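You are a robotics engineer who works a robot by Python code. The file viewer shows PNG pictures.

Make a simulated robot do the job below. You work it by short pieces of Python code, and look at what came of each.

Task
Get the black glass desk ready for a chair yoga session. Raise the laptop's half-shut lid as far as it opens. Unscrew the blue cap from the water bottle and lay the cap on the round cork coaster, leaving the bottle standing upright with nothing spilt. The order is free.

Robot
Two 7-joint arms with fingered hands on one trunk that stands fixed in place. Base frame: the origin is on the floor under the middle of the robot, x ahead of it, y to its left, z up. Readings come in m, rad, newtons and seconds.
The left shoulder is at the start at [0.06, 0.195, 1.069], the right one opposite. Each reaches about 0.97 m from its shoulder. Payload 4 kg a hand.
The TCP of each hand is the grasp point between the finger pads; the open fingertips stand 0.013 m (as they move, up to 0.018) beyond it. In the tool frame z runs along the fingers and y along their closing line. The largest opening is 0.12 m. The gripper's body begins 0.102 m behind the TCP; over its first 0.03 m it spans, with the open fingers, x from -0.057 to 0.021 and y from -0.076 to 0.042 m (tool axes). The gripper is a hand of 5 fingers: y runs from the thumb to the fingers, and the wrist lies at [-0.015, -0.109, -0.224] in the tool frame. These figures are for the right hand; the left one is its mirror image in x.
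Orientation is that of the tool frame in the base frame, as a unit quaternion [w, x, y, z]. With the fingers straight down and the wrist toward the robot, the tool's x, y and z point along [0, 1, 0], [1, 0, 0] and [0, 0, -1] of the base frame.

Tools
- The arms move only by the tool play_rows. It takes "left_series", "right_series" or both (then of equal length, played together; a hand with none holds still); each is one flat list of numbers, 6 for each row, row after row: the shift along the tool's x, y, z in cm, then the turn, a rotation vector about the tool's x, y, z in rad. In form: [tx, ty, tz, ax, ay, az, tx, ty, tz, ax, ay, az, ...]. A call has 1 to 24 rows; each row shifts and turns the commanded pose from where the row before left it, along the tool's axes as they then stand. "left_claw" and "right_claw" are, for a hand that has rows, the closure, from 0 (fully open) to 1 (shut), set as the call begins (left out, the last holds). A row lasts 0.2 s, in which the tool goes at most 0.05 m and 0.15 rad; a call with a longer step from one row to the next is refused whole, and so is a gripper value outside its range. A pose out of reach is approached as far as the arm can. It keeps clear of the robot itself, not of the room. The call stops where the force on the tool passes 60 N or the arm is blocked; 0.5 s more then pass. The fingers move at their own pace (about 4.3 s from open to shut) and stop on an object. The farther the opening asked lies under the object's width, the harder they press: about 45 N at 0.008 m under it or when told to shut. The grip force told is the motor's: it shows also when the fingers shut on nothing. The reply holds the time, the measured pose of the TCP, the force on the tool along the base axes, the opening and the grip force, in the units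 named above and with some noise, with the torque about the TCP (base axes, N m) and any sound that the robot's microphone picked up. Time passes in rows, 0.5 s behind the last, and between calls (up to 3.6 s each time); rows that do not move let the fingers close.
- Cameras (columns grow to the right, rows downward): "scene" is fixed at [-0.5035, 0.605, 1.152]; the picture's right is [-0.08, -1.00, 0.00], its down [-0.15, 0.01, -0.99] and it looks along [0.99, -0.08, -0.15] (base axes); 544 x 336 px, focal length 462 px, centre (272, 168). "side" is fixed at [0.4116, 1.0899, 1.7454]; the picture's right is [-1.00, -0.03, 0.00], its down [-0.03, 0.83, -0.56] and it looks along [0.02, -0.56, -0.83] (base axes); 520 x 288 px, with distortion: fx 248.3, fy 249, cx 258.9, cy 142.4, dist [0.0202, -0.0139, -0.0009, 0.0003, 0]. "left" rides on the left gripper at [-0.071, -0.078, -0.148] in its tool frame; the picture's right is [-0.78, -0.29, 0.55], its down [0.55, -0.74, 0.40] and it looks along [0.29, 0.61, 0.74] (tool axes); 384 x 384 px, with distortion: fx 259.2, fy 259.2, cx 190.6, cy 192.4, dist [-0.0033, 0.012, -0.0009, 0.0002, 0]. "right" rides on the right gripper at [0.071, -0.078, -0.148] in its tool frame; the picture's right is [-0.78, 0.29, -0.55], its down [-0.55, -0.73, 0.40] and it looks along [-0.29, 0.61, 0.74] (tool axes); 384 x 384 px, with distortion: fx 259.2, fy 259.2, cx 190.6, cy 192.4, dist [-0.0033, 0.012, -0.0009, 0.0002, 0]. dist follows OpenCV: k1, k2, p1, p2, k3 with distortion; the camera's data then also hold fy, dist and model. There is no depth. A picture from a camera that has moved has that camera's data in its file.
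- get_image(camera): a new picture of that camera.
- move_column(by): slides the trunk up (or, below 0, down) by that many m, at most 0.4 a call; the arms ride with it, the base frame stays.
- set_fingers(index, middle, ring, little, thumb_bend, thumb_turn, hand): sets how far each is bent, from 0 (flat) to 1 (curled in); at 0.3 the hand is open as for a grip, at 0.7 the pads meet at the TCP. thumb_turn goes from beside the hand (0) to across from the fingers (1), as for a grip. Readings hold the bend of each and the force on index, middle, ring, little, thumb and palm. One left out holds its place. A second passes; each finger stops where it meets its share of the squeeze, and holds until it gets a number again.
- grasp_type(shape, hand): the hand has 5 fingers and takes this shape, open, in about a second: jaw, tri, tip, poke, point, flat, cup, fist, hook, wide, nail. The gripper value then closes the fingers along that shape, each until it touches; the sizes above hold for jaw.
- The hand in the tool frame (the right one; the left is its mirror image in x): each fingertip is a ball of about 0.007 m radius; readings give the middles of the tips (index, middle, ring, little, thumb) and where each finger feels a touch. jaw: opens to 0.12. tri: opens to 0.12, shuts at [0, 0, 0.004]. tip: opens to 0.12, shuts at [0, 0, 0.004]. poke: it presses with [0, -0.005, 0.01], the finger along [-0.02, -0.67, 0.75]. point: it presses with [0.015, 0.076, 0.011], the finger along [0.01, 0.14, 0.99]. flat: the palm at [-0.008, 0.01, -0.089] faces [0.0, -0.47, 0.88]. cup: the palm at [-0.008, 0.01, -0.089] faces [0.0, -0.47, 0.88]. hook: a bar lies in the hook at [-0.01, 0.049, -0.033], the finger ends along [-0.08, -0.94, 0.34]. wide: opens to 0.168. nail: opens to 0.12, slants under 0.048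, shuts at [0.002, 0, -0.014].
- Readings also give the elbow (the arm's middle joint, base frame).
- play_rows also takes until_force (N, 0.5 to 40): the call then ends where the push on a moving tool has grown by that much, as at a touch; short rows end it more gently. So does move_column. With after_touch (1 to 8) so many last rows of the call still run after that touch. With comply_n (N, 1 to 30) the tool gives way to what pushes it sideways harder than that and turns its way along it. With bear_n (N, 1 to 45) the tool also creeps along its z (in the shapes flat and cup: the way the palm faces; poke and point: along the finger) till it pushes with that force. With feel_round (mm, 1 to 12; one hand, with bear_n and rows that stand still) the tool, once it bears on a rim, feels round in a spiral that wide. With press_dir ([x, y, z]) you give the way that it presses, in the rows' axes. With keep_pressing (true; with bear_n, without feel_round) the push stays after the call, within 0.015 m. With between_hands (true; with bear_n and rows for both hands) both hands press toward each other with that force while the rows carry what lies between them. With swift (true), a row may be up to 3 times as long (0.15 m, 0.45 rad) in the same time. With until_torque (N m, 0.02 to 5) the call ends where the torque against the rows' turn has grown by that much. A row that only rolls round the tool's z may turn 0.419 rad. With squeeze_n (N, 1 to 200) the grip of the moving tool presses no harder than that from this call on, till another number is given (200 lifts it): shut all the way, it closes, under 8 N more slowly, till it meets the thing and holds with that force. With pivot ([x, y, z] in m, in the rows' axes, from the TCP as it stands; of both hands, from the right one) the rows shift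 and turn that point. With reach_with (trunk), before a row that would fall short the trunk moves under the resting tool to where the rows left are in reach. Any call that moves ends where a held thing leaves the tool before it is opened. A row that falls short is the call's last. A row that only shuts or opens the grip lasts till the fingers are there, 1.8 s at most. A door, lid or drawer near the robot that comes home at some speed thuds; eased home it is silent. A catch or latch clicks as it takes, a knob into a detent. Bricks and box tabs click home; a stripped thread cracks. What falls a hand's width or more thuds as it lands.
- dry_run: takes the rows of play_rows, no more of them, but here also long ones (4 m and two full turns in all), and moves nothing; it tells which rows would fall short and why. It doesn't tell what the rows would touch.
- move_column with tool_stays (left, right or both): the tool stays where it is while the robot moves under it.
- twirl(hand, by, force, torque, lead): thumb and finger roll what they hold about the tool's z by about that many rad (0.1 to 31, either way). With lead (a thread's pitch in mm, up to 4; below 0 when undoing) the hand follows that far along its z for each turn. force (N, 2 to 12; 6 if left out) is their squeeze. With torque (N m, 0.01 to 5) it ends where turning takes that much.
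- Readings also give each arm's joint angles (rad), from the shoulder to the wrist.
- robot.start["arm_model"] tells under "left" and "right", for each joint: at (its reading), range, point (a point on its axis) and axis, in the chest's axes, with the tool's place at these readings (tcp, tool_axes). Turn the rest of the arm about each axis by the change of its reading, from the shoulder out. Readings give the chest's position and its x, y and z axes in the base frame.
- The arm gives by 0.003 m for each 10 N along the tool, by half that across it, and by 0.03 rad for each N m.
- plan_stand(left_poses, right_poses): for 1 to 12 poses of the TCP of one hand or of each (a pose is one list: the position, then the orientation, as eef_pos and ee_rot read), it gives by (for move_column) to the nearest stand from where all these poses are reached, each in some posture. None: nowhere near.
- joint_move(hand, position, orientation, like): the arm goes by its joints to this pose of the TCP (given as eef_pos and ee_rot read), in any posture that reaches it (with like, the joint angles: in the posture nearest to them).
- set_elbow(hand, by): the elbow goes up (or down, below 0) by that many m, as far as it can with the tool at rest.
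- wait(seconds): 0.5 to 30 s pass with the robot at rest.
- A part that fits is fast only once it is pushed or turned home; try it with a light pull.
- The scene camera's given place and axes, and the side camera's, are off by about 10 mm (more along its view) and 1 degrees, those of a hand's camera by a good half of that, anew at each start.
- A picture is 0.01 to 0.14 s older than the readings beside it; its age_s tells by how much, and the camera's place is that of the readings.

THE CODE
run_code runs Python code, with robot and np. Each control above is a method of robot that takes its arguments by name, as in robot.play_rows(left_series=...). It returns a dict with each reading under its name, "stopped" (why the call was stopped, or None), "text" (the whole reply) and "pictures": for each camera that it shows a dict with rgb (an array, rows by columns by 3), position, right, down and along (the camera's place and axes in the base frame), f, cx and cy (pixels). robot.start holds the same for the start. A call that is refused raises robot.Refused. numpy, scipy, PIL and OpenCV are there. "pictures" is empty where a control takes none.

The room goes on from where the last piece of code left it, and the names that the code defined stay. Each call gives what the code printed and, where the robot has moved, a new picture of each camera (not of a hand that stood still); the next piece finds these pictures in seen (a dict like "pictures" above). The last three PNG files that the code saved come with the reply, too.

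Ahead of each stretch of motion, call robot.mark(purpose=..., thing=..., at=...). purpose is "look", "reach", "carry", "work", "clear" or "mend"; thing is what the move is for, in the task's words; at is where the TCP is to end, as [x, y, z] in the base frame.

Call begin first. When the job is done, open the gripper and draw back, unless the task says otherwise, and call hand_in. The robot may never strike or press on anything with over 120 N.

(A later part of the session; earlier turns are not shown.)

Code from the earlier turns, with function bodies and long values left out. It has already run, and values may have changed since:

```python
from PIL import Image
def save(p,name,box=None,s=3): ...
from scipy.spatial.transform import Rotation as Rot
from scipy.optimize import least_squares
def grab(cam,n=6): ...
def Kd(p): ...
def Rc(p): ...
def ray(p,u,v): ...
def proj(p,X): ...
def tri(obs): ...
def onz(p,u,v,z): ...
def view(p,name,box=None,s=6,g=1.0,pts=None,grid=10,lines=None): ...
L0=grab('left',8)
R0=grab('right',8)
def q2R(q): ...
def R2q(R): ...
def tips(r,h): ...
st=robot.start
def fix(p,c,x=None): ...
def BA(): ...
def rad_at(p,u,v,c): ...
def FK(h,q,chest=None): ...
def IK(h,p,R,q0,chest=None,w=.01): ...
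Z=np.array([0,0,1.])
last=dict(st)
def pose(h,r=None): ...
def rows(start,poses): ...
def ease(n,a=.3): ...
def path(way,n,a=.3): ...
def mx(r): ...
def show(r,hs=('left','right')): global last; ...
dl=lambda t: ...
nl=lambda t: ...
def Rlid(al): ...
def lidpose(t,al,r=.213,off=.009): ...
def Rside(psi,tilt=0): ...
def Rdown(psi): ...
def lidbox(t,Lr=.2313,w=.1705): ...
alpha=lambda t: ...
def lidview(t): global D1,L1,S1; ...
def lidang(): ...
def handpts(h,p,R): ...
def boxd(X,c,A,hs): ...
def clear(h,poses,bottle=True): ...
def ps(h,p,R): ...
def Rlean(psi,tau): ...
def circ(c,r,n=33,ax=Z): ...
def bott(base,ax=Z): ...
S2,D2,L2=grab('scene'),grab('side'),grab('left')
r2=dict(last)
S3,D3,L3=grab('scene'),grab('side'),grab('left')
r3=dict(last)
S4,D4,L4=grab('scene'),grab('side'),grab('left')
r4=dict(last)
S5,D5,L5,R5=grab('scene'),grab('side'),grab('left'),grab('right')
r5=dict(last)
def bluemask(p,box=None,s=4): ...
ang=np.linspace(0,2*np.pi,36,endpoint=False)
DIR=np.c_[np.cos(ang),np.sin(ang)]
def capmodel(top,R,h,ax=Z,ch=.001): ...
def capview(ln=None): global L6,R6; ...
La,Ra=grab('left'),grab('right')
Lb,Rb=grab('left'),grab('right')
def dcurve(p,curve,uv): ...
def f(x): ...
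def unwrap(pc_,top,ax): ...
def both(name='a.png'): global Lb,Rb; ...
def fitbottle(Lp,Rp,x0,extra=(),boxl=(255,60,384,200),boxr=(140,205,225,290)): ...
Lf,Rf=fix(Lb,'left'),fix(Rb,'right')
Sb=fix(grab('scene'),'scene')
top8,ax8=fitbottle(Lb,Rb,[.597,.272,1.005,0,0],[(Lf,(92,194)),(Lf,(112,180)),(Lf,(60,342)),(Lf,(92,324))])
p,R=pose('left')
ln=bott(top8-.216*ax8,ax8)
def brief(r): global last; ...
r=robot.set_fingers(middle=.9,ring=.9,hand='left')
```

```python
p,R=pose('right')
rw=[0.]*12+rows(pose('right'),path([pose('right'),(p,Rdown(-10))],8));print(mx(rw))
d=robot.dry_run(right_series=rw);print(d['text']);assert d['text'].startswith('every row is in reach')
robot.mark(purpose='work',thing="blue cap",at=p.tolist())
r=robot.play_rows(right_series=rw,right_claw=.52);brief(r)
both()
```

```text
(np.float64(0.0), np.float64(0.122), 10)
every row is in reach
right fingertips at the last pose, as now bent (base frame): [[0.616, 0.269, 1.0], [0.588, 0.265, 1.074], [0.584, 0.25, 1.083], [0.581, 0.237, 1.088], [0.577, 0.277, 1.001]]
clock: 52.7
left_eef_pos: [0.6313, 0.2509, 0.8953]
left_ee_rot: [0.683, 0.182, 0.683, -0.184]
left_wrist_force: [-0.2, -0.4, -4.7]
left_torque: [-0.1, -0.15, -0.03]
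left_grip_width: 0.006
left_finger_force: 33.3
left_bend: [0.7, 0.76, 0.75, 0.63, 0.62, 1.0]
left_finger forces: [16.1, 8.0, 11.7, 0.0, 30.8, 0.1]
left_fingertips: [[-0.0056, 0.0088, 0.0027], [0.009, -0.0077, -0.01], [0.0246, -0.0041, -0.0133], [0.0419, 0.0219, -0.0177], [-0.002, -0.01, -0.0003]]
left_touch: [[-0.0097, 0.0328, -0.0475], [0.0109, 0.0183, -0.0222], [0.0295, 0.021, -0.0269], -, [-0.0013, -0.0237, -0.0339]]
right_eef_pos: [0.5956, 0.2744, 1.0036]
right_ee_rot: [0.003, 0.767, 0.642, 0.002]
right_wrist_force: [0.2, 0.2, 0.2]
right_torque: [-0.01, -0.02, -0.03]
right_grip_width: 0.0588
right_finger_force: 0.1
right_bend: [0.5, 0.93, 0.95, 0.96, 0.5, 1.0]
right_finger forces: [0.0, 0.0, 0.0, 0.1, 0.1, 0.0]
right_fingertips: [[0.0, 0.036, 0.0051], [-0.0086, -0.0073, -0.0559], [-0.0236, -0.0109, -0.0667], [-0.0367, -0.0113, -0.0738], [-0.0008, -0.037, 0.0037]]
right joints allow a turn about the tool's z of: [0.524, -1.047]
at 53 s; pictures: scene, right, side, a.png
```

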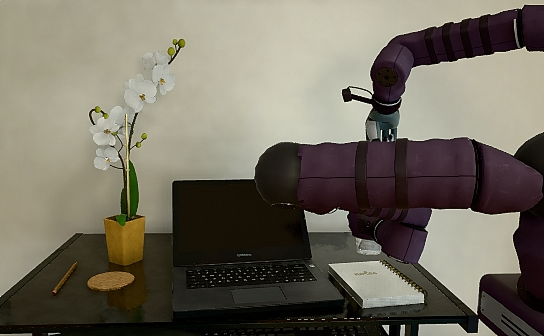

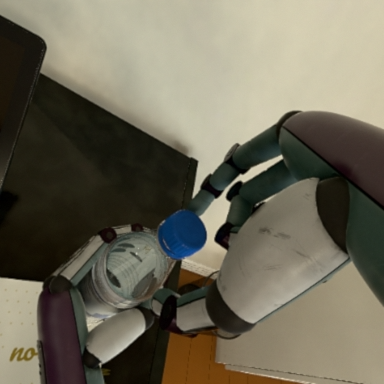

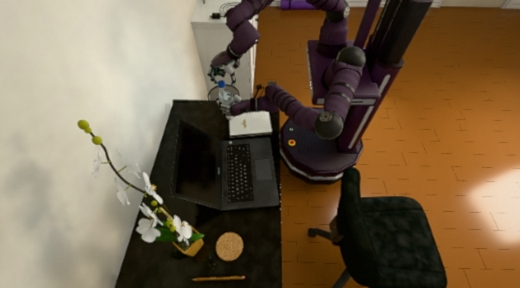

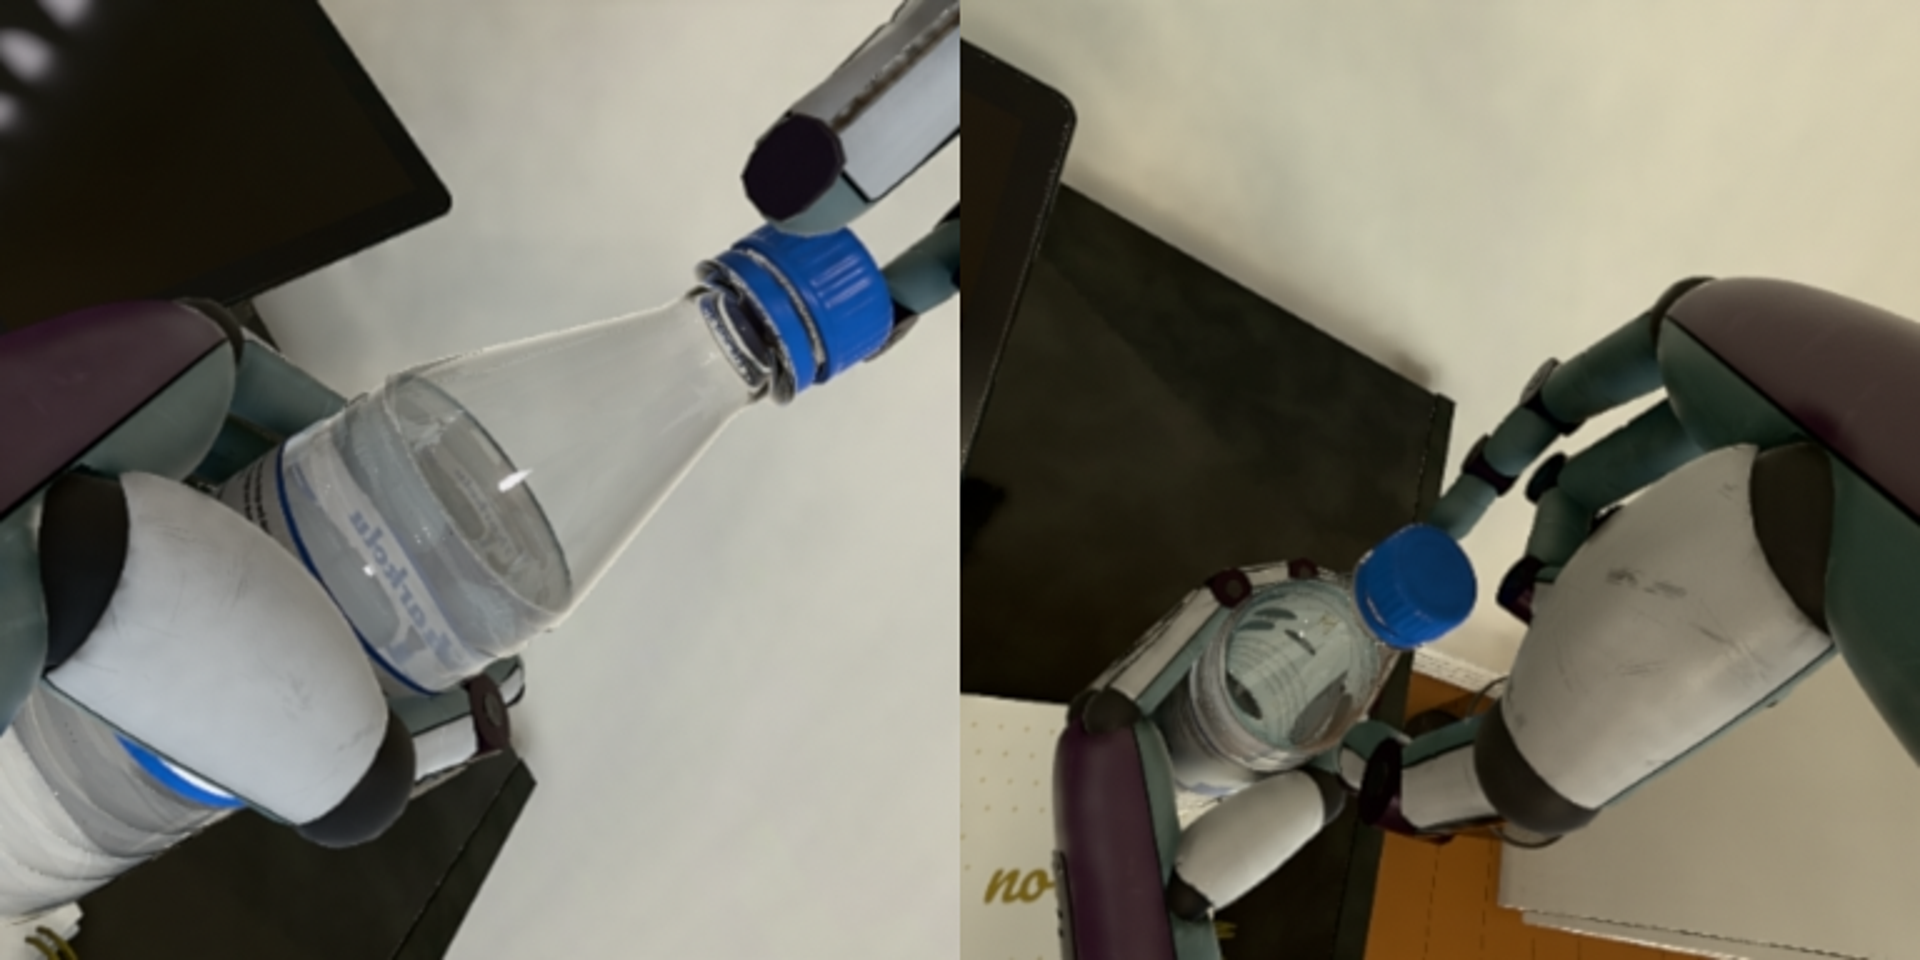

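```python
Lb,Rb=grab('left'),grab('right')
Lf,Rf=fix(Lb,'left'),fix(Rb,'right');Sb=fix(grab('scene'),'scene');Db=fix(grab('side'),'side')
top8,ax8=fitbottle(Lb,Rb,[.605,.272,1.005,0.1,-.08],[(Lf,(90,194.5)),(Lf,(112,178)),(Lf,(40,356.5)),(Lf,(92,326))])
p,R=pose('left');print('axis in tool',R.T@ax8,'top in tool',R.T@(top8-p),R.T@(top8-.11*ax8-p))
ln=bott(top8-.216*ax8,ax8)
view(Lf,'a.png',s=3.5,lines=ln,grid=20,g=.7);view(Rf,'b.png',(40,180,240,340),s=6,lines=ln,grid=10,g=.7);view(Sb,'c.png',(330,210,410,280),s=10,g=.7,lines=ln)
```

```text
fit [ 0.6049  0.2728  1.0084 -0.0513 -0.0973] 0.9466092793020948 [-0.2  1.5 46.7 32.9]
axis in tool [-0.9937 -0.112   0.0049] top in tool [-0.1132  0.0055 -0.0338] [-0.0039  0.0178 -0.0343]
at 53 s; pictures: a.png, b.png, c.png
```

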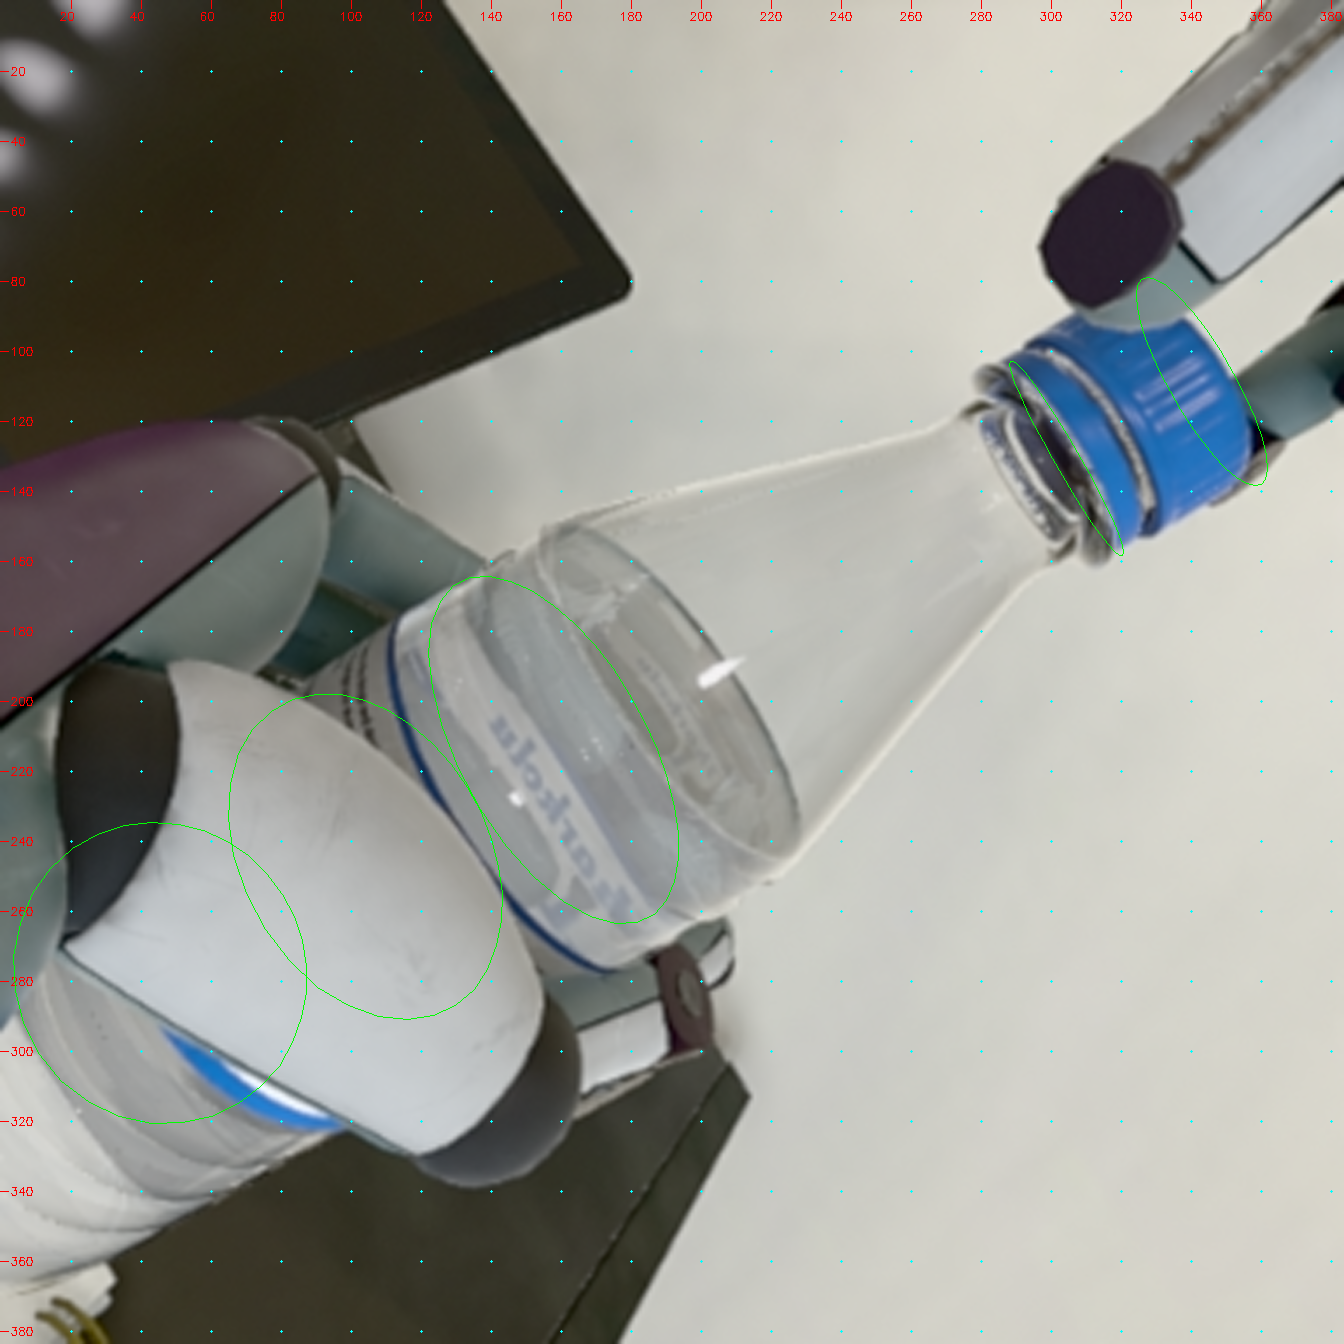

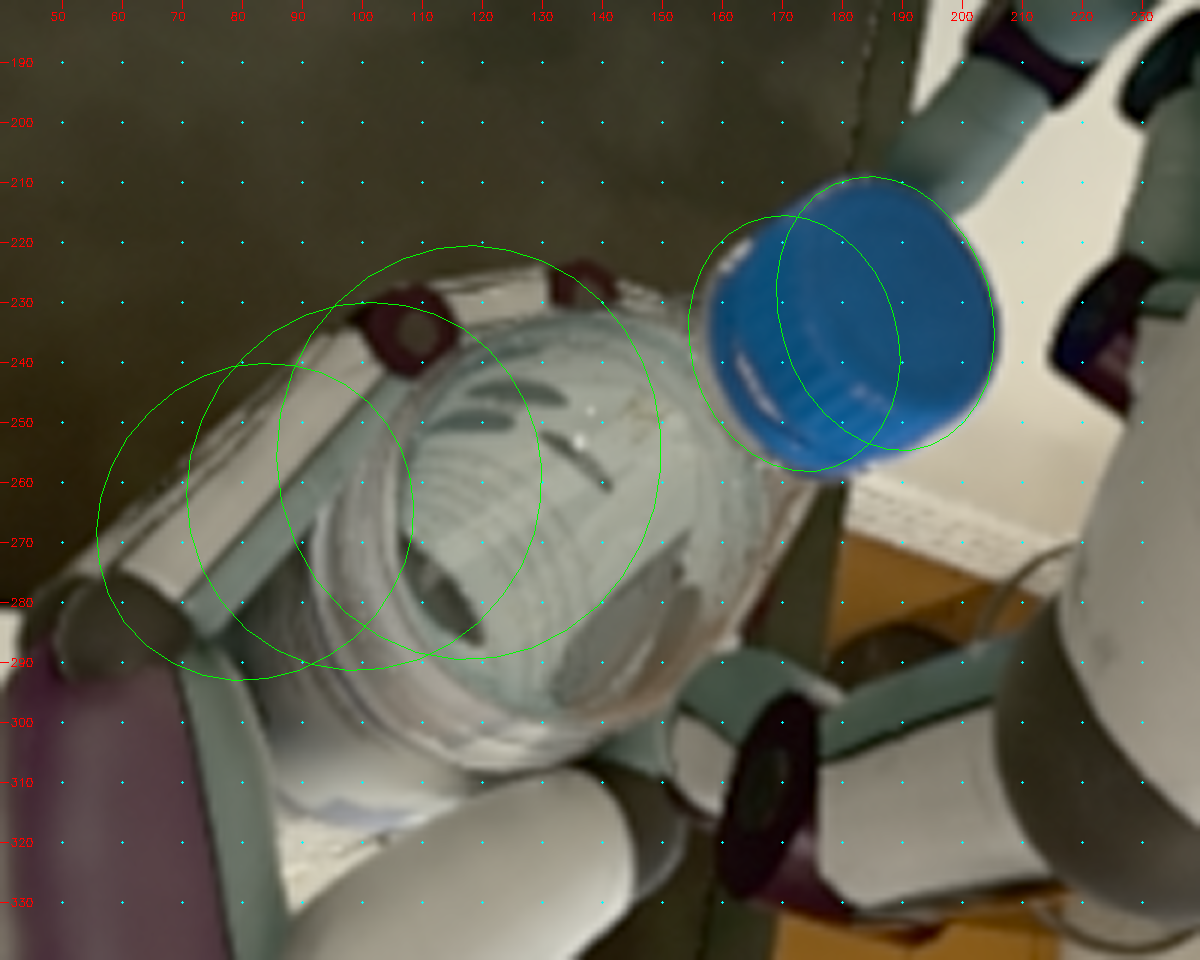

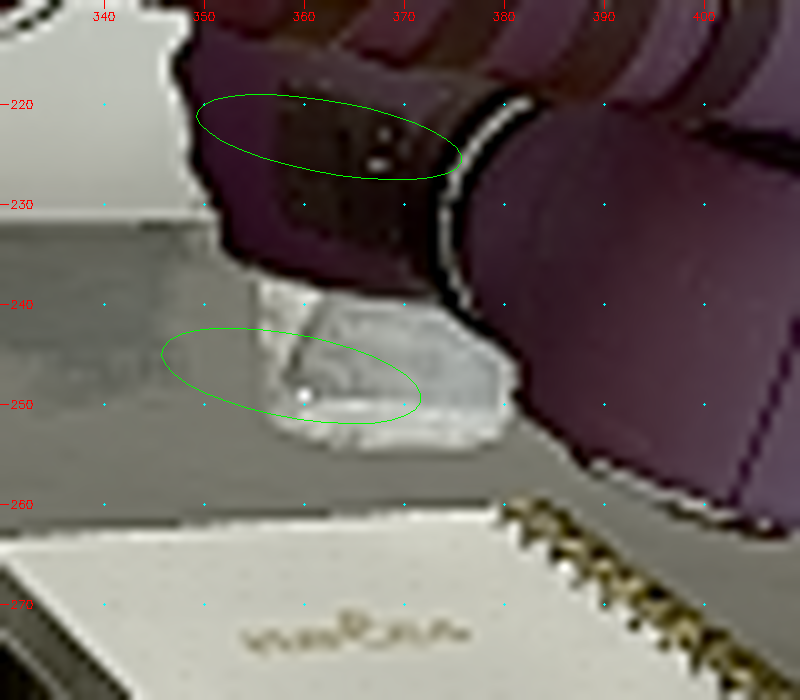

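```python
def fitbottle(Lp,Rp,x0,sil=(),line=(),boxl=(255,60,384,200),boxr=(140,200,225,290),occl=None,occr=None):
    Lf,Rf=fix(Lp,'left'),fix(Rp,'right')
    ml=np.vstack(bluemask(Lp,boxl));mr=np.vstack(bluemask(Rp,boxr))
    w=lambda o:np.ones(36) if o is None else 1.*~((np.degrees(ang)>=o[0])&(np.degrees(ang)<=o[1]))
    def f(x):
        ax=np.r_[x[3:5],1];ax/=np.linalg.norm(ax);top=x[:3]
        r=[.6*w(occl)*((proj(Lf,capmodel(top,.0149,.0173,ax))@DIR.T).max(0)-(ml@DIR.T).max(0)),.6*w(occr)*((proj(Rf,capmodel(top,.0149,.0173,ax))@DIR.T).max(0)-(mr@DIR.T).max(0))]
        for pc_,uv in sil:
            o,d=ray(pc_,*uv);n=np.cross(d,ax);n/=np.linalg.norm(n);r.append([(abs((o-top)@n)-.0325)/.0005])
        for pc_,uv in line:
            o,d=ray(pc_,*uv);c=top-.106*ax;X=o+d*((c-o)@ax)/(d@ax);r.append([(np.linalg.norm(X-c)-.0328)/.0008])
        return np.concatenate(r)
    s=least_squares(f,x0,x_scale=[.001]*3+[.01]*2,loss='soft_l1');ax=np.r_[s.x[3:5],1];ax/=np.linalg.norm(ax)
    print('fit',s.x,np.std(s.fun[:72]),s.fun[72:].round(1));return s.x[:3],ax
top8,ax8=fitbottle(Lb,Rb,[.605,.272,1.005,0.12,-.02],[(Lf,u) for u in [(90,194.5),(112,177.5),(40,356),(92,326),(60,344)]]+[(Sb,(355.5,243))],
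   [(Lf,u) for u in [(113,179),(112,186),(113,198),(118,214),(126,230),(143,254),(152,265),(162,273),(173,277)]],occl=(220,320))
p,R=pose('left');print('axis in tool',R.T@ax8,'top in tool',R.T@(top8-p),R.T@(top8-.11*ax8-p))
ln=bott(top8-.215*ax8,ax8)[:3]+[circ(top8,.0149,ax=ax8),circ(top8-.0173*ax8,.0149,ax=ax8)]
view(Lf,'a.png',s=2.5,lines=ln,grid=0,g=.7);view(Rf,'b.png',(40,180,240,340),s=5,lines=ln,grid=0,g=.7,pts=tips(last,'right')[[0,4]]);view(Sb,'c.png',(330,210,410,280),s=8,g=.7,lines=ln)
```

```text
fit [ 0.6063  0.2733  1.008   0.1222 -0.0406] 1.1115276017140867 [-2.4 -0.4  0.1 -1.2 -0.9 -7.   0.7  1.   1.7  1.8  1.3  0.   0.5 -0.  -1.4]
axis in tool [-0.9918  0.023   0.1258] top in tool [-0.1128  0.0065 -0.0328] [-0.0037  0.004  -0.0466]
at 53 s; pictures: a.png, b.png, c.png
```

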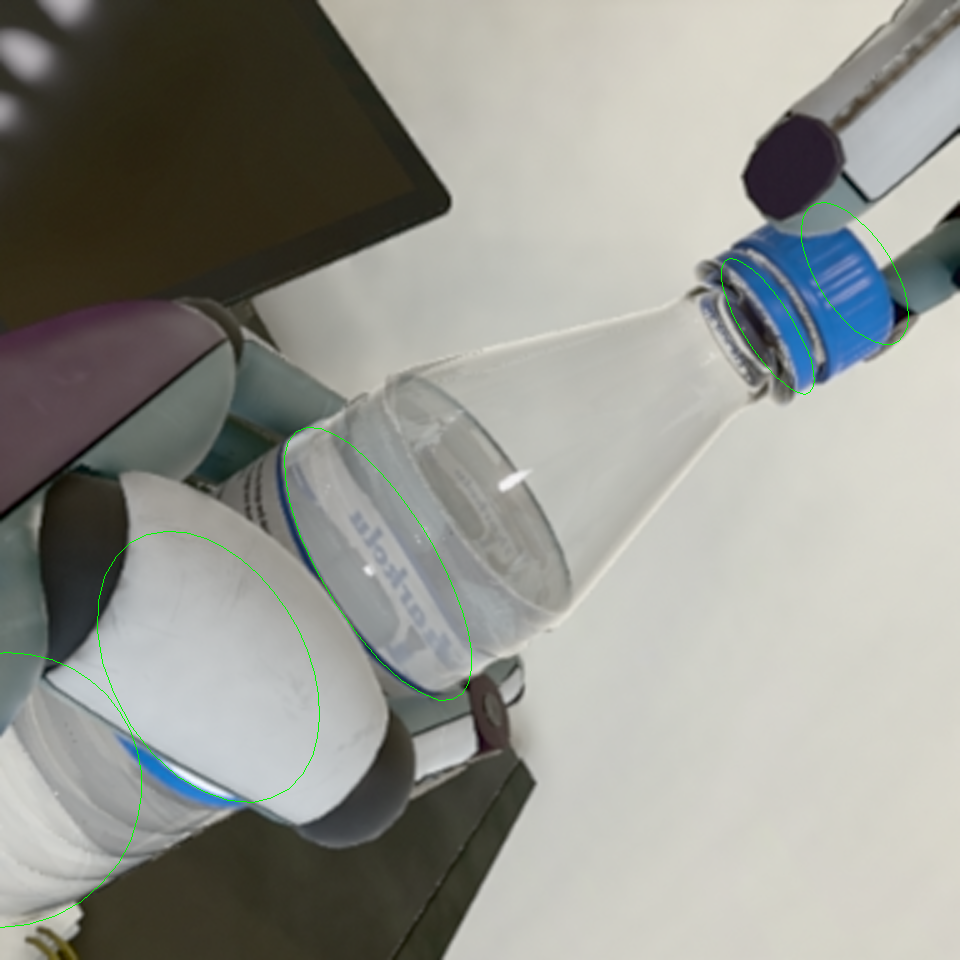

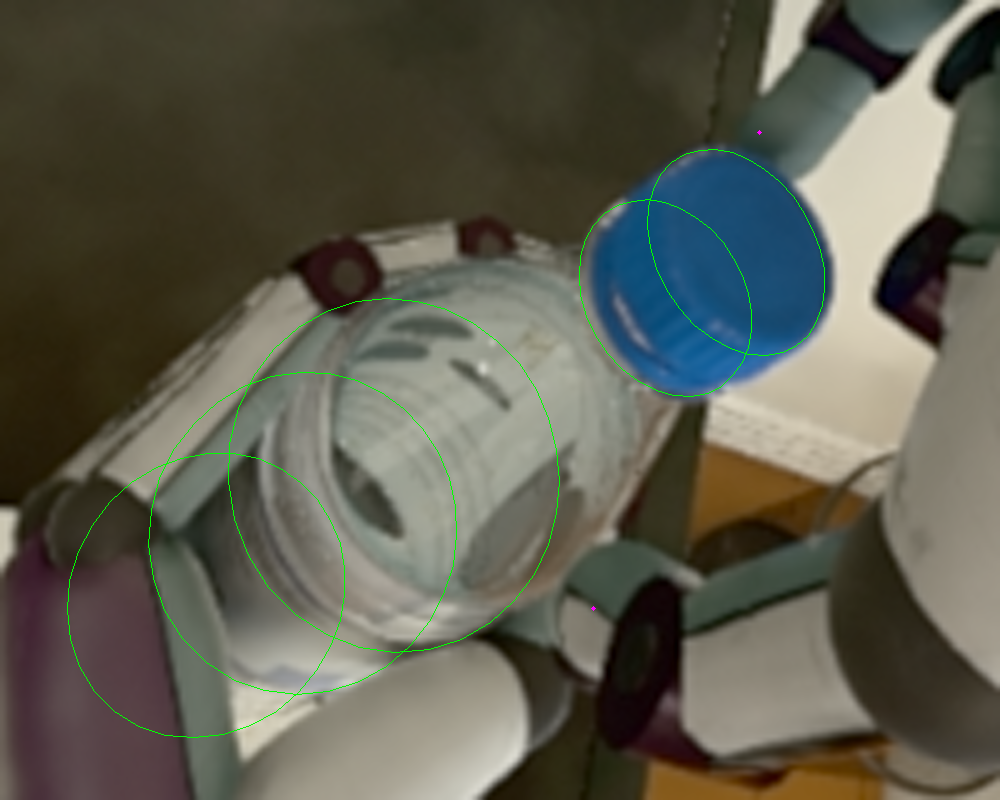

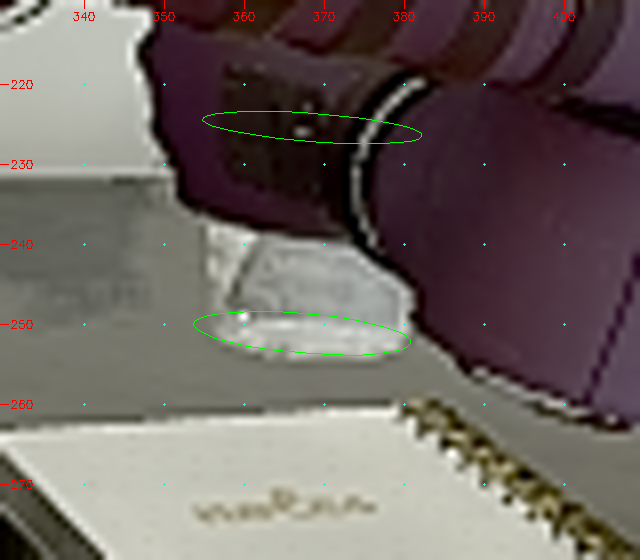

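```python
ax8=np.array([.118,-.033,1]);ax8/=np.linalg.norm(ax8)
o=Rf['position'];top9=o+(top8-o)*(1.006-o[2])/(top8[2]-o[2]);print(top9)
p,R=pose('left');axT=R.T@ax8;topT=R.T@(top9-p)
k=np.cross(ax8,Z);Rt=Rot.from_rotvec(k/np.linalg.norm(k)*np.arccos(ax8[2])).as_matrix()
goal=pose('right')[0]+.001*Z
tgt=(goal-Rt@R@topT,Rt@R)
lp=path([pose('left'),tgt],6);lw=rows(pose('left'),lp);print(mx(lw),clear('left',lp,False))
d=robot.dry_run(left_series=lw);assert d['text'].startswith('every row is in reach')
robot.mark(purpose='mend',thing="water bottle",at=tgt[0].tolist())
r=robot.play_rows(left_series=lw);brief(r);print(tgt[0])
capview([circ(goal,.015),circ(goal-.012*Z,.015)])
print(np.vstack(bluemask(R6,(140,200,225,290))).mean(0))
```

```text
[0.6073 0.2721 1.006 ]
(np.float64(0.07), np.float64(0.026), 6) {'lid': 0.075, 'base': 0.087, 'desk': 0.049, 'nb': 0.024, 'chair': 0.32, 'pot': 0.472, 'flower': 0.492}
clock: 54.4
left_eef_pos: [0.6321, 0.2492, 0.898]
left_ee_rot: [0.725, 0.183, 0.638, -0.183]
left_wrist_force: [-0.5, 0.5, -4.0]
left_torque: [-0.11, -0.23, -0.01]
left_grip_width: 0.006
left_finger_force: 34.0
left_bend: [0.7, 0.76, 0.75, 0.63, 0.62, 1.0]
left_finger forces: [16.0, 7.8, 13.5, 0.0, 30.5, 0.0]
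left_fingertips: [[-0.0056, 0.0088, 0.0027], [0.009, -0.0077, -0.01], [0.0246, -0.0041, -0.0133], [0.0419, 0.0219, -0.0177], [-0.002, -0.01, -0.0003]]
left_touch: [[-0.0102, 0.0326, -0.047], [0.0113, 0.0185, -0.022], [0.0295, 0.0211, -0.0266], -, [-0.0016, -0.0246, -0.032]]
right_eef_pos: [0.5958, 0.2743, 1.0034]
right_ee_rot: [0.003, 0.767, 0.642, 0.002]
right_wrist_force: [-0.3, -0.4, -0.9]
right_torque: [-0.02, 0.01, 0.0]
right_grip_width: 0.0588
right_finger_force: 0.2
right_bend: [0.5, 0.93, 0.95, 0.96, 0.5, 1.0]
right_finger forces: [0.1, 0.0, 0.1, 0.0, 0.1, 0.0]
right_fingertips: [[0.0, 0.036, 0.0051], [-0.0086, -0.0073, -0.0559], [-0.0236, -0.0109, -0.0667], [-0.0367, -0.0113, -0.0738], [-0.0008, -0.037, 0.0037]]
left joints allow a turn about the tool's z of: [4.887, -4.363]
[0.6323 0.2496 0.8982]
[176.4957 249.364 ]
at 54 s; pictures: scene, left, side, a.png, b.png
```

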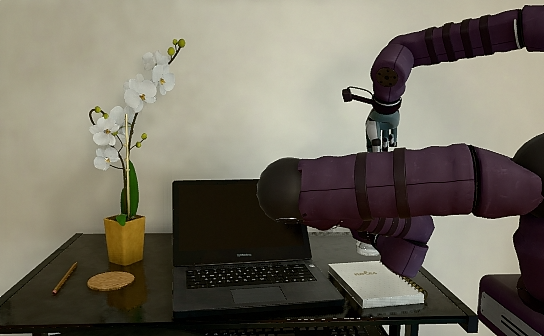

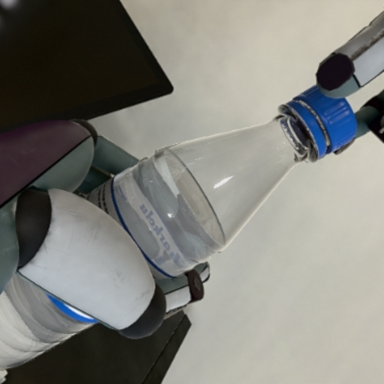

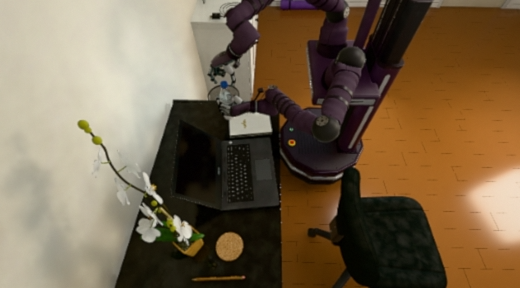

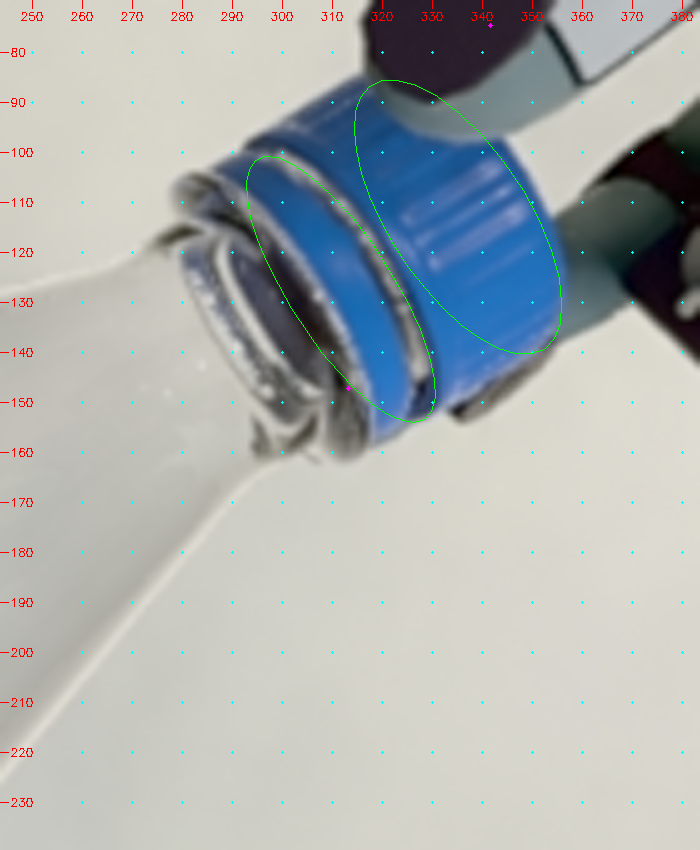

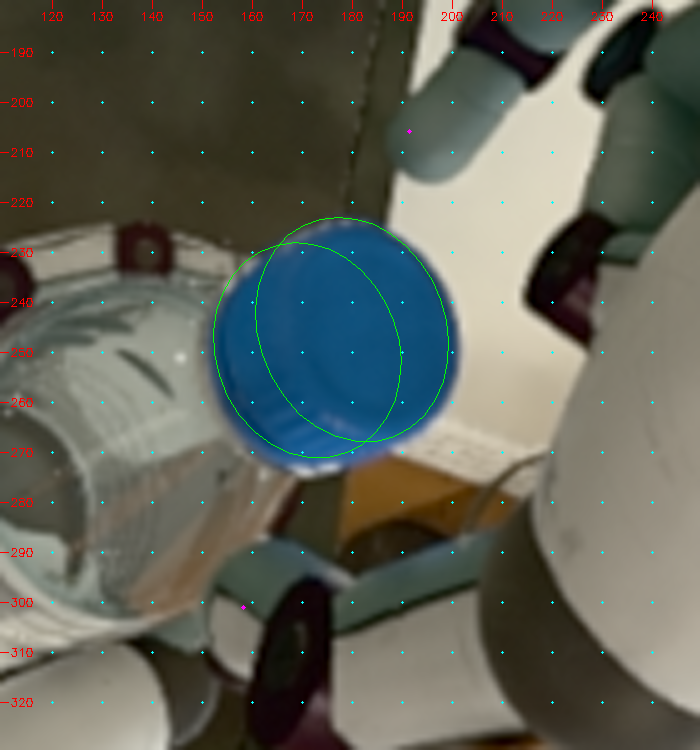

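```python
def intool(pic,r,h):
    p,R=pose(h,r);return R.T@(pic['position']-p),Rot.from_matrix(R.T@Rc(pic)).as_rotvec()
for pic,r_,h in [(R0,st,'right'),(R5,r5,'right'),(R6,last,'right'),(L0,st,'left'),(L2,r2,'left'),(L3,r3,'left'),(L4,r4,'left'),(L5,r5,'left'),(L6,last,'left')]: print(h,*intool(pic,r_,h))
for _ in range(3): print(robot.get_image(camera='right')['pictures']['right']['position'])
print(r['pictures'].keys(), [ (k,intool(v,last,k)) for k,v in r['pictures'].items() if k in('left','right')], [ (k,intool(v,last,k)) for k,v in seen.items() if k in('left','right')])
m1=np.vstack(bluemask(Ra,(140,200,225,290)));m2=np.vstack(bluemask(R6,(140,200,225,290)))
print(((m2@DIR.T).max(0)-(m1@DIR.T).max(0)).round(1))
```

```text
right [ 0.0721 -0.0789 -0.1472] [-0.6367  0.767   2.4754]
right [ 0.0703 -0.0786 -0.1467] [-0.636   0.7703  2.4777]
right [ 0.0686 -0.0783 -0.1479] [-0.6351  0.7679  2.4794]
left [-0.072  -0.0775 -0.1457] [-0.6372 -0.7659 -2.4804]
left [-0.0712 -0.0784 -0.1479] [-0.6348 -0.7696 -2.4784]
left [-0.0702 -0.0783 -0.1477] [-0.6343 -0.7679 -2.4791]
left [-0.0714 -0.0793 -0.1476] [-0.6353 -0.7679 -2.4797]
left [-0.0707 -0.0791 -0.1472] [-0.6364 -0.7666 -2.479 ]
left [-0.0709 -0.0796 -0.1474] [-0.633  -0.7689 -2.4799]
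[0.5298 0.3559 1.1507]
[0.5298 0.3559 1.1507]
[0.5298 0.3559 1.1507]
dict_keys([]) [] [('right', (array([ 0.0686, -0.0783, -0.1479]), array([-0.6351,  0.7679,  2.4794]))), ('left', (array([-0.0709, -0.0796, -0.1474]), array([-0.633 , -0.7689, -2.4799])))]
[-2.  -1.9 -1.7 -1.2 -1.  -0.6 -0.5 -0.   1.8  4.2  6.7  5.3  3.9  2.8  2.2  1.9  1.8  2.1  2.5  2.4  1.9  1.7  1.9  1.1  0.8  0.7  0.4  0.  -0.4 -0.6 -1.4
 -1.9 -2.  -1.8 -2.  -2. ]
at 54 s; pictures: none, as the robot has not moved
```

```python
robot.mark(purpose='work',thing="blue cap",at=list(last['right_eef_pos']))
r=robot.play_rows(right_series=[.06,0,0,0,0,0]+[0.]*6*5,right_claw=1.0,squeeze_n=35);brief(r)
La,Ra2=grab('left'),grab('right')
ok=r['stopped'] is None and .018<r['right_grip_width']<.035 and r['right_finger forces'][0]>15
if ok:
    rw=[]
    for a in (.04,.07,.08,.08,.08): rw+=[0,0,-a/6.283*.27,0,0,-a]
    r=robot.play_rows(right_series=rw,until_torque=.9);brief(r)
Lb,Rb=grab('left'),grab('right')
def quad(a,b,c,d): Image.fromarray(np.vstack([np.hstack([a['rgb'],b['rgb']]),np.hstack([c['rgb'],d['rgb']])]).astype(np.uint8)).resize((1536,1536),Image.BICUBIC).save('a.png')
quad(La,Ra2,Lb,Rb)
```

```text
clock: 57.1
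left_eef_pos: [0.6321, 0.2492, 0.8982]
left_ee_rot: [0.725, 0.182, 0.638, -0.186]
left_wrist_force: [1.2, 1.5, -3.5]
left_mean force: [0.26, 0.92, -3.18]
left_torque: [-0.16, -0.13, -0.09]
left_grip_width: 0.006
left_finger_force: 33.8
left_bend: [0.7, 0.77, 0.76, 0.63, 0.62, 1.0]
left_finger forces: [17.0, 8.1, 12.3, 0.1, 29.7, 0.0]
left_fingertips: [[-0.0056, 0.0105, 0.0019], [0.009, -0.0077, -0.01], [0.0245, -0.0056, -0.014], [0.0419, 0.0219, -0.0177], [-0.002, -0.01, -0.0003]]
left_touch: [[-0.0101, 0.0343, -0.0464], [0.0104, 0.0182, -0.022], [0.0293, 0.0197, -0.0264], -, [-0.0009, -0.0241, -0.0334]]
right_eef_pos: [0.5947, 0.2744, 1.0034]
right_ee_rot: [0.002, 0.767, 0.641, 0.001]
right_wrist_force: [-0.8, -0.7, -0.3]
right_mean force: [-0.53, -1.05, 0.19]
right_torque: [0.03, 0.02, 0.02]
right_grip_width: 0.0215
right_finger_force: 34.9
right_bend: [0.62, 1.0, 1.0, 1.0, 0.61, 1.0]
right_finger forces: [30.1, 0.0, 0.0, 0.0, 31.0, 0.0]
right_fingertips: [[-0.0017, 0.0208, 0.0038], [-0.0085, -0.005, -0.0695], [-0.0238, -0.0072, -0.0784], [-0.0379, -0.008, -0.0838], [-0.0003, -0.0188, 0.0037]]
right_touch: [[0.0004, 0.0164, 0.0029], -, -, -, [0.0003, -0.014, 0.0036]]
right joints allow a turn about the tool's z of: [0.524, -1.047]
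clock: 58.9
left_eef_pos: [0.6318, 0.251, 0.8985]
left_ee_rot: [0.727, 0.179, 0.638, -0.182]
left_wrist_force: [0.0, 2.2, -3.2]
left_torque: [-0.27, -0.12, 0.24]
left_grip_width: 0.0055
left_finger_force: 31.8
left_bend: [0.7, 0.77, 0.76, 0.63, 0.63, 1.0]
left_finger forces: [18.1, 7.6, 9.1, 0.0, 30.3, 0.1]
left_fingertips: [[-0.0056, 0.0105, 0.0019], [0.0099, -0.0085, -0.0112], [0.0243, -0.0061, -0.0148], [0.0419, 0.0219, -0.0177], [-0.0033, -0.0095, -0.0004]]
left_touch: [[-0.0102, 0.0338, -0.0485], [0.0109, 0.0181, -0.0229], [0.029, 0.0181, -0.0257], -, [-0.0007, -0.0237, -0.0361]]
right_eef_pos: [0.5945, 0.2739, 1.0036]
right_ee_rot: [0.0, 0.648, 0.762, 0.0]
right_wrist_force: [-0.1, -1.8, 0.4]
right_torque: [-0.06, 0.03, -0.31]
right_grip_width: 0.0215
right_finger_force: 35.1
right_bend: [0.61, 1.0, 1.0, 1.0, 0.62, 0.99]
right_finger forces: [32.7, 0.1, 0.1, 0.0, 30.0, 0.0]
right_fingertips: [[-0.0023, 0.0199, 0.0042], [-0.0085, -0.005, -0.0695], [-0.0241, -0.0062, -0.0779], [-0.0381, -0.0075, -0.0843], [0.0058, -0.018, 0.0034]]
right_touch: [[0.0001, 0.017, 0.0043], -, -, -, [0.0061, -0.013, 0.0024]]
right joints allow a turn about the tool's z of: [0.873, -0.698]
at 59 s; pictures: scene, right, side, a.png
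```

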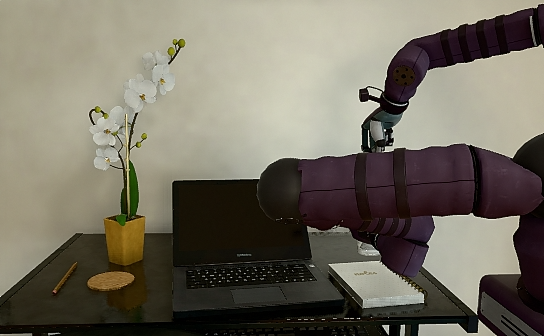

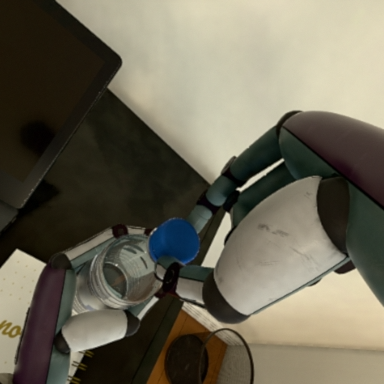

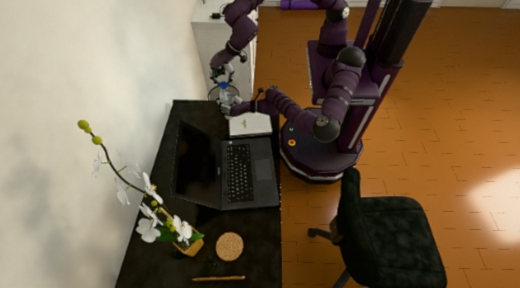

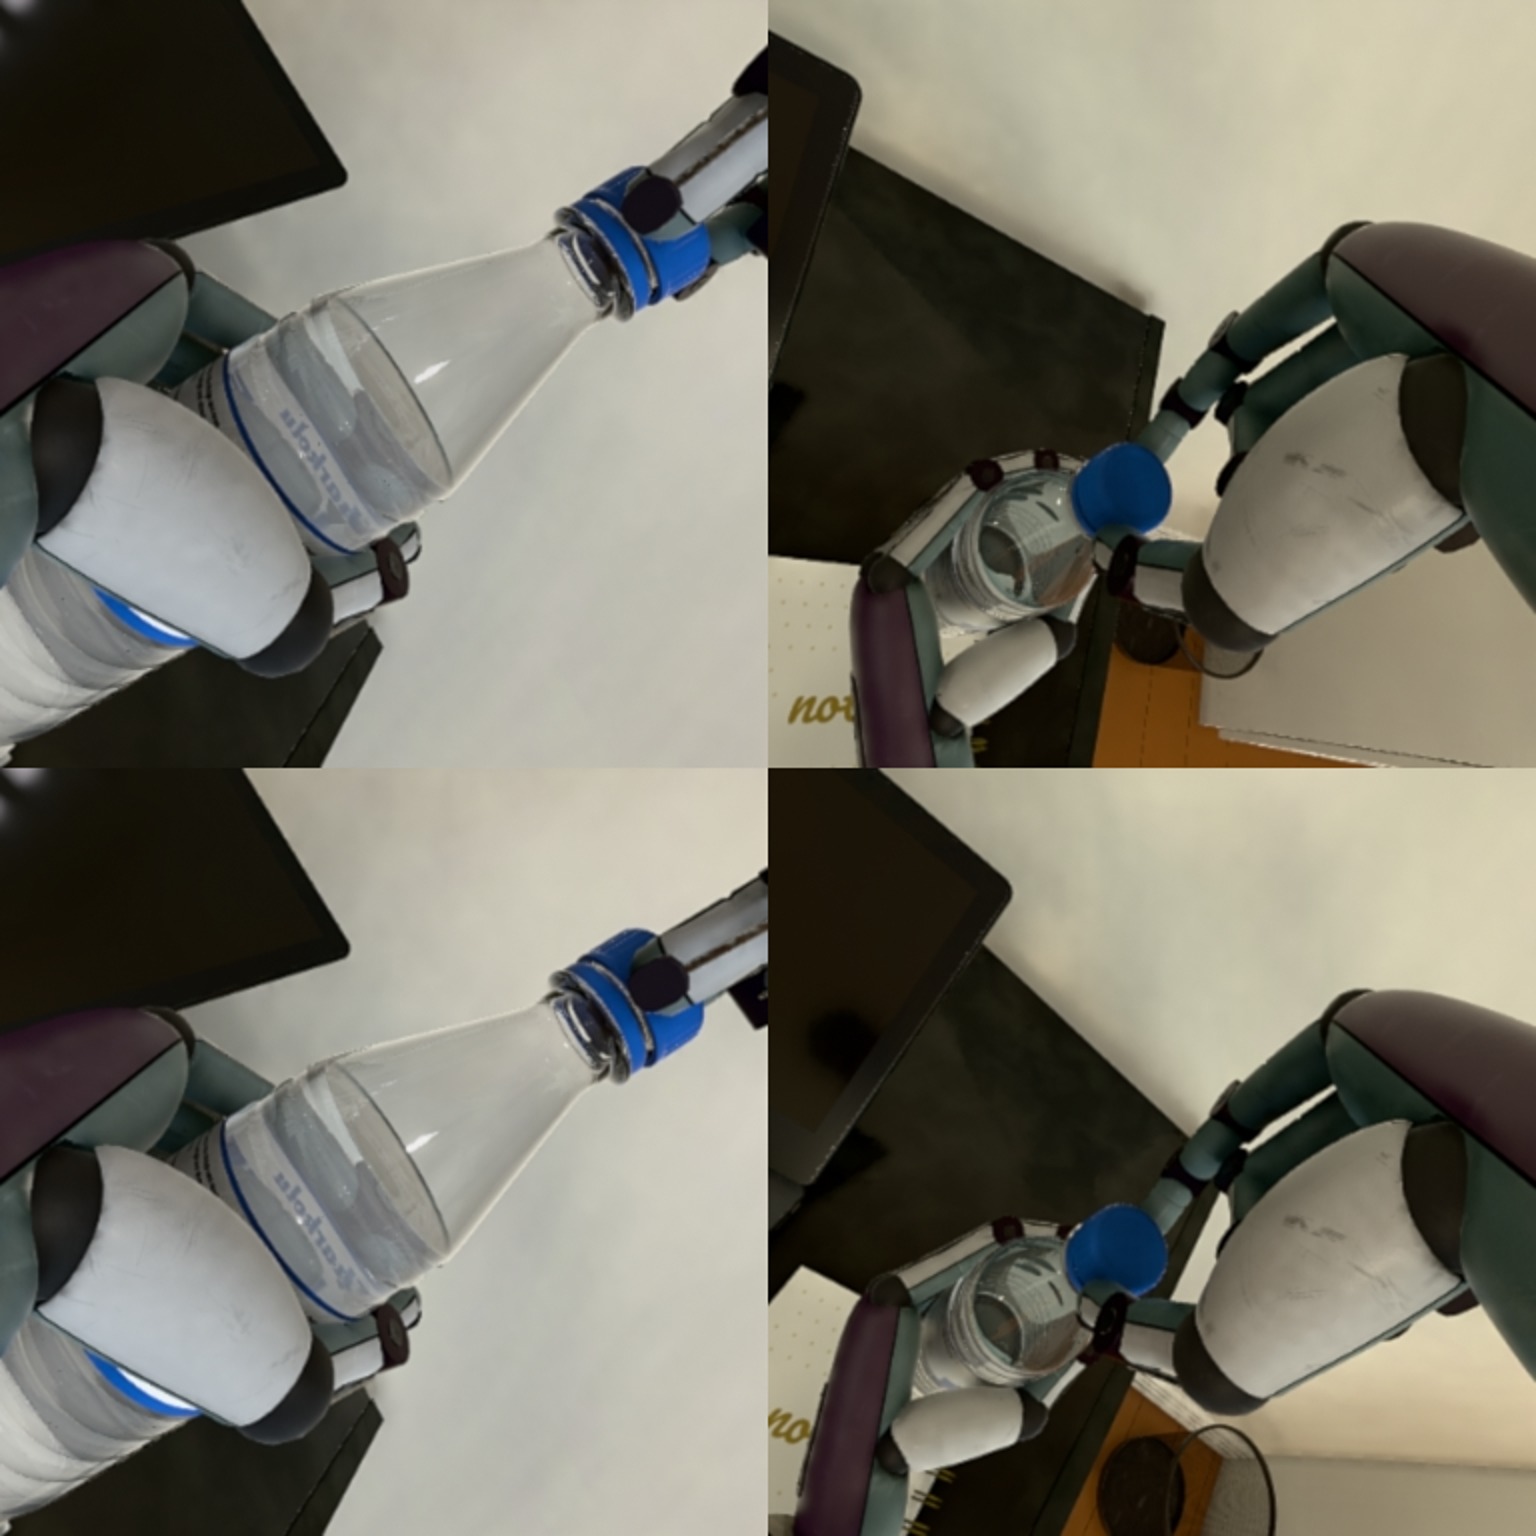

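```python
La,Ra2=Lb,Rb
rw=[]
for a in (.05,.09,.1,.1,.1,.1,.06): rw+=[0,0,-a/6.283*.27,0,0,-a]
r=robot.play_rows(right_series=rw,until_torque=.7);brief(r)
Lb,Rb=grab('left'),grab('right');quad(La,Ra2,Lb,Rb)
```

```text
clock: 61.3
left_eef_pos: [0.6332, 0.2495, 0.8979]
left_ee_rot: [0.726, 0.181, 0.637, -0.188]
left_wrist_force: [-0.4, -0.3, -5.2]
left_torque: [-0.15, -0.25, -0.06]
left_grip_width: 0.0031
left_finger_force: 34.4
left_bend: [0.7, 0.79, 0.78, 0.63, 0.63, 1.0]
left_finger forces: [18.4, 7.9, 11.2, 0.0, 31.2, 0.1]
left_fingertips: [[-0.0056, 0.0105, 0.0019], [0.0092, -0.0134, -0.0149], [0.0245, -0.0114, -0.019], [0.0419, 0.0219, -0.0177], [-0.0029, -0.0082, -0.0011]]
left_touch: [[-0.0113, 0.0337, -0.057], [0.0137, 0.0304, -0.0567], [0.0269, 0.0179, -0.0297], -, [-0.001, -0.0254, -0.0439]]
right_eef_pos: [0.5954, 0.2739, 1.0055]
right_ee_rot: [0.001, 0.39, 0.921, 0.001]
right_wrist_force: [0.8, -0.7, 1.0]
right_torque: [-0.01, 0.01, -0.03]
right_grip_width: 0.0003
right_finger_force: 35.2
right_bend: [0.76, 0.94, 0.96, 0.97, 0.73, 1.0]
right_finger forces: [0.0, 0.0, 0.0, 0.1, 0.0, 0.0]
right_fingertips: [[0.0038, -0.0138, -0.0043], [-0.0084, -0.0069, -0.0587], [-0.0238, -0.0114, -0.068], [-0.0376, -0.0106, -0.0749], [-0.0063, 0.0051, 0.0005]]
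right joints allow a turn about the tool's z of: [1.396, 0.0]
stopped in row 7 (right hand): the held thing left the tool; the commanded pose is now the measured one
at 61 s; pictures: scene, right, side, a.png
```

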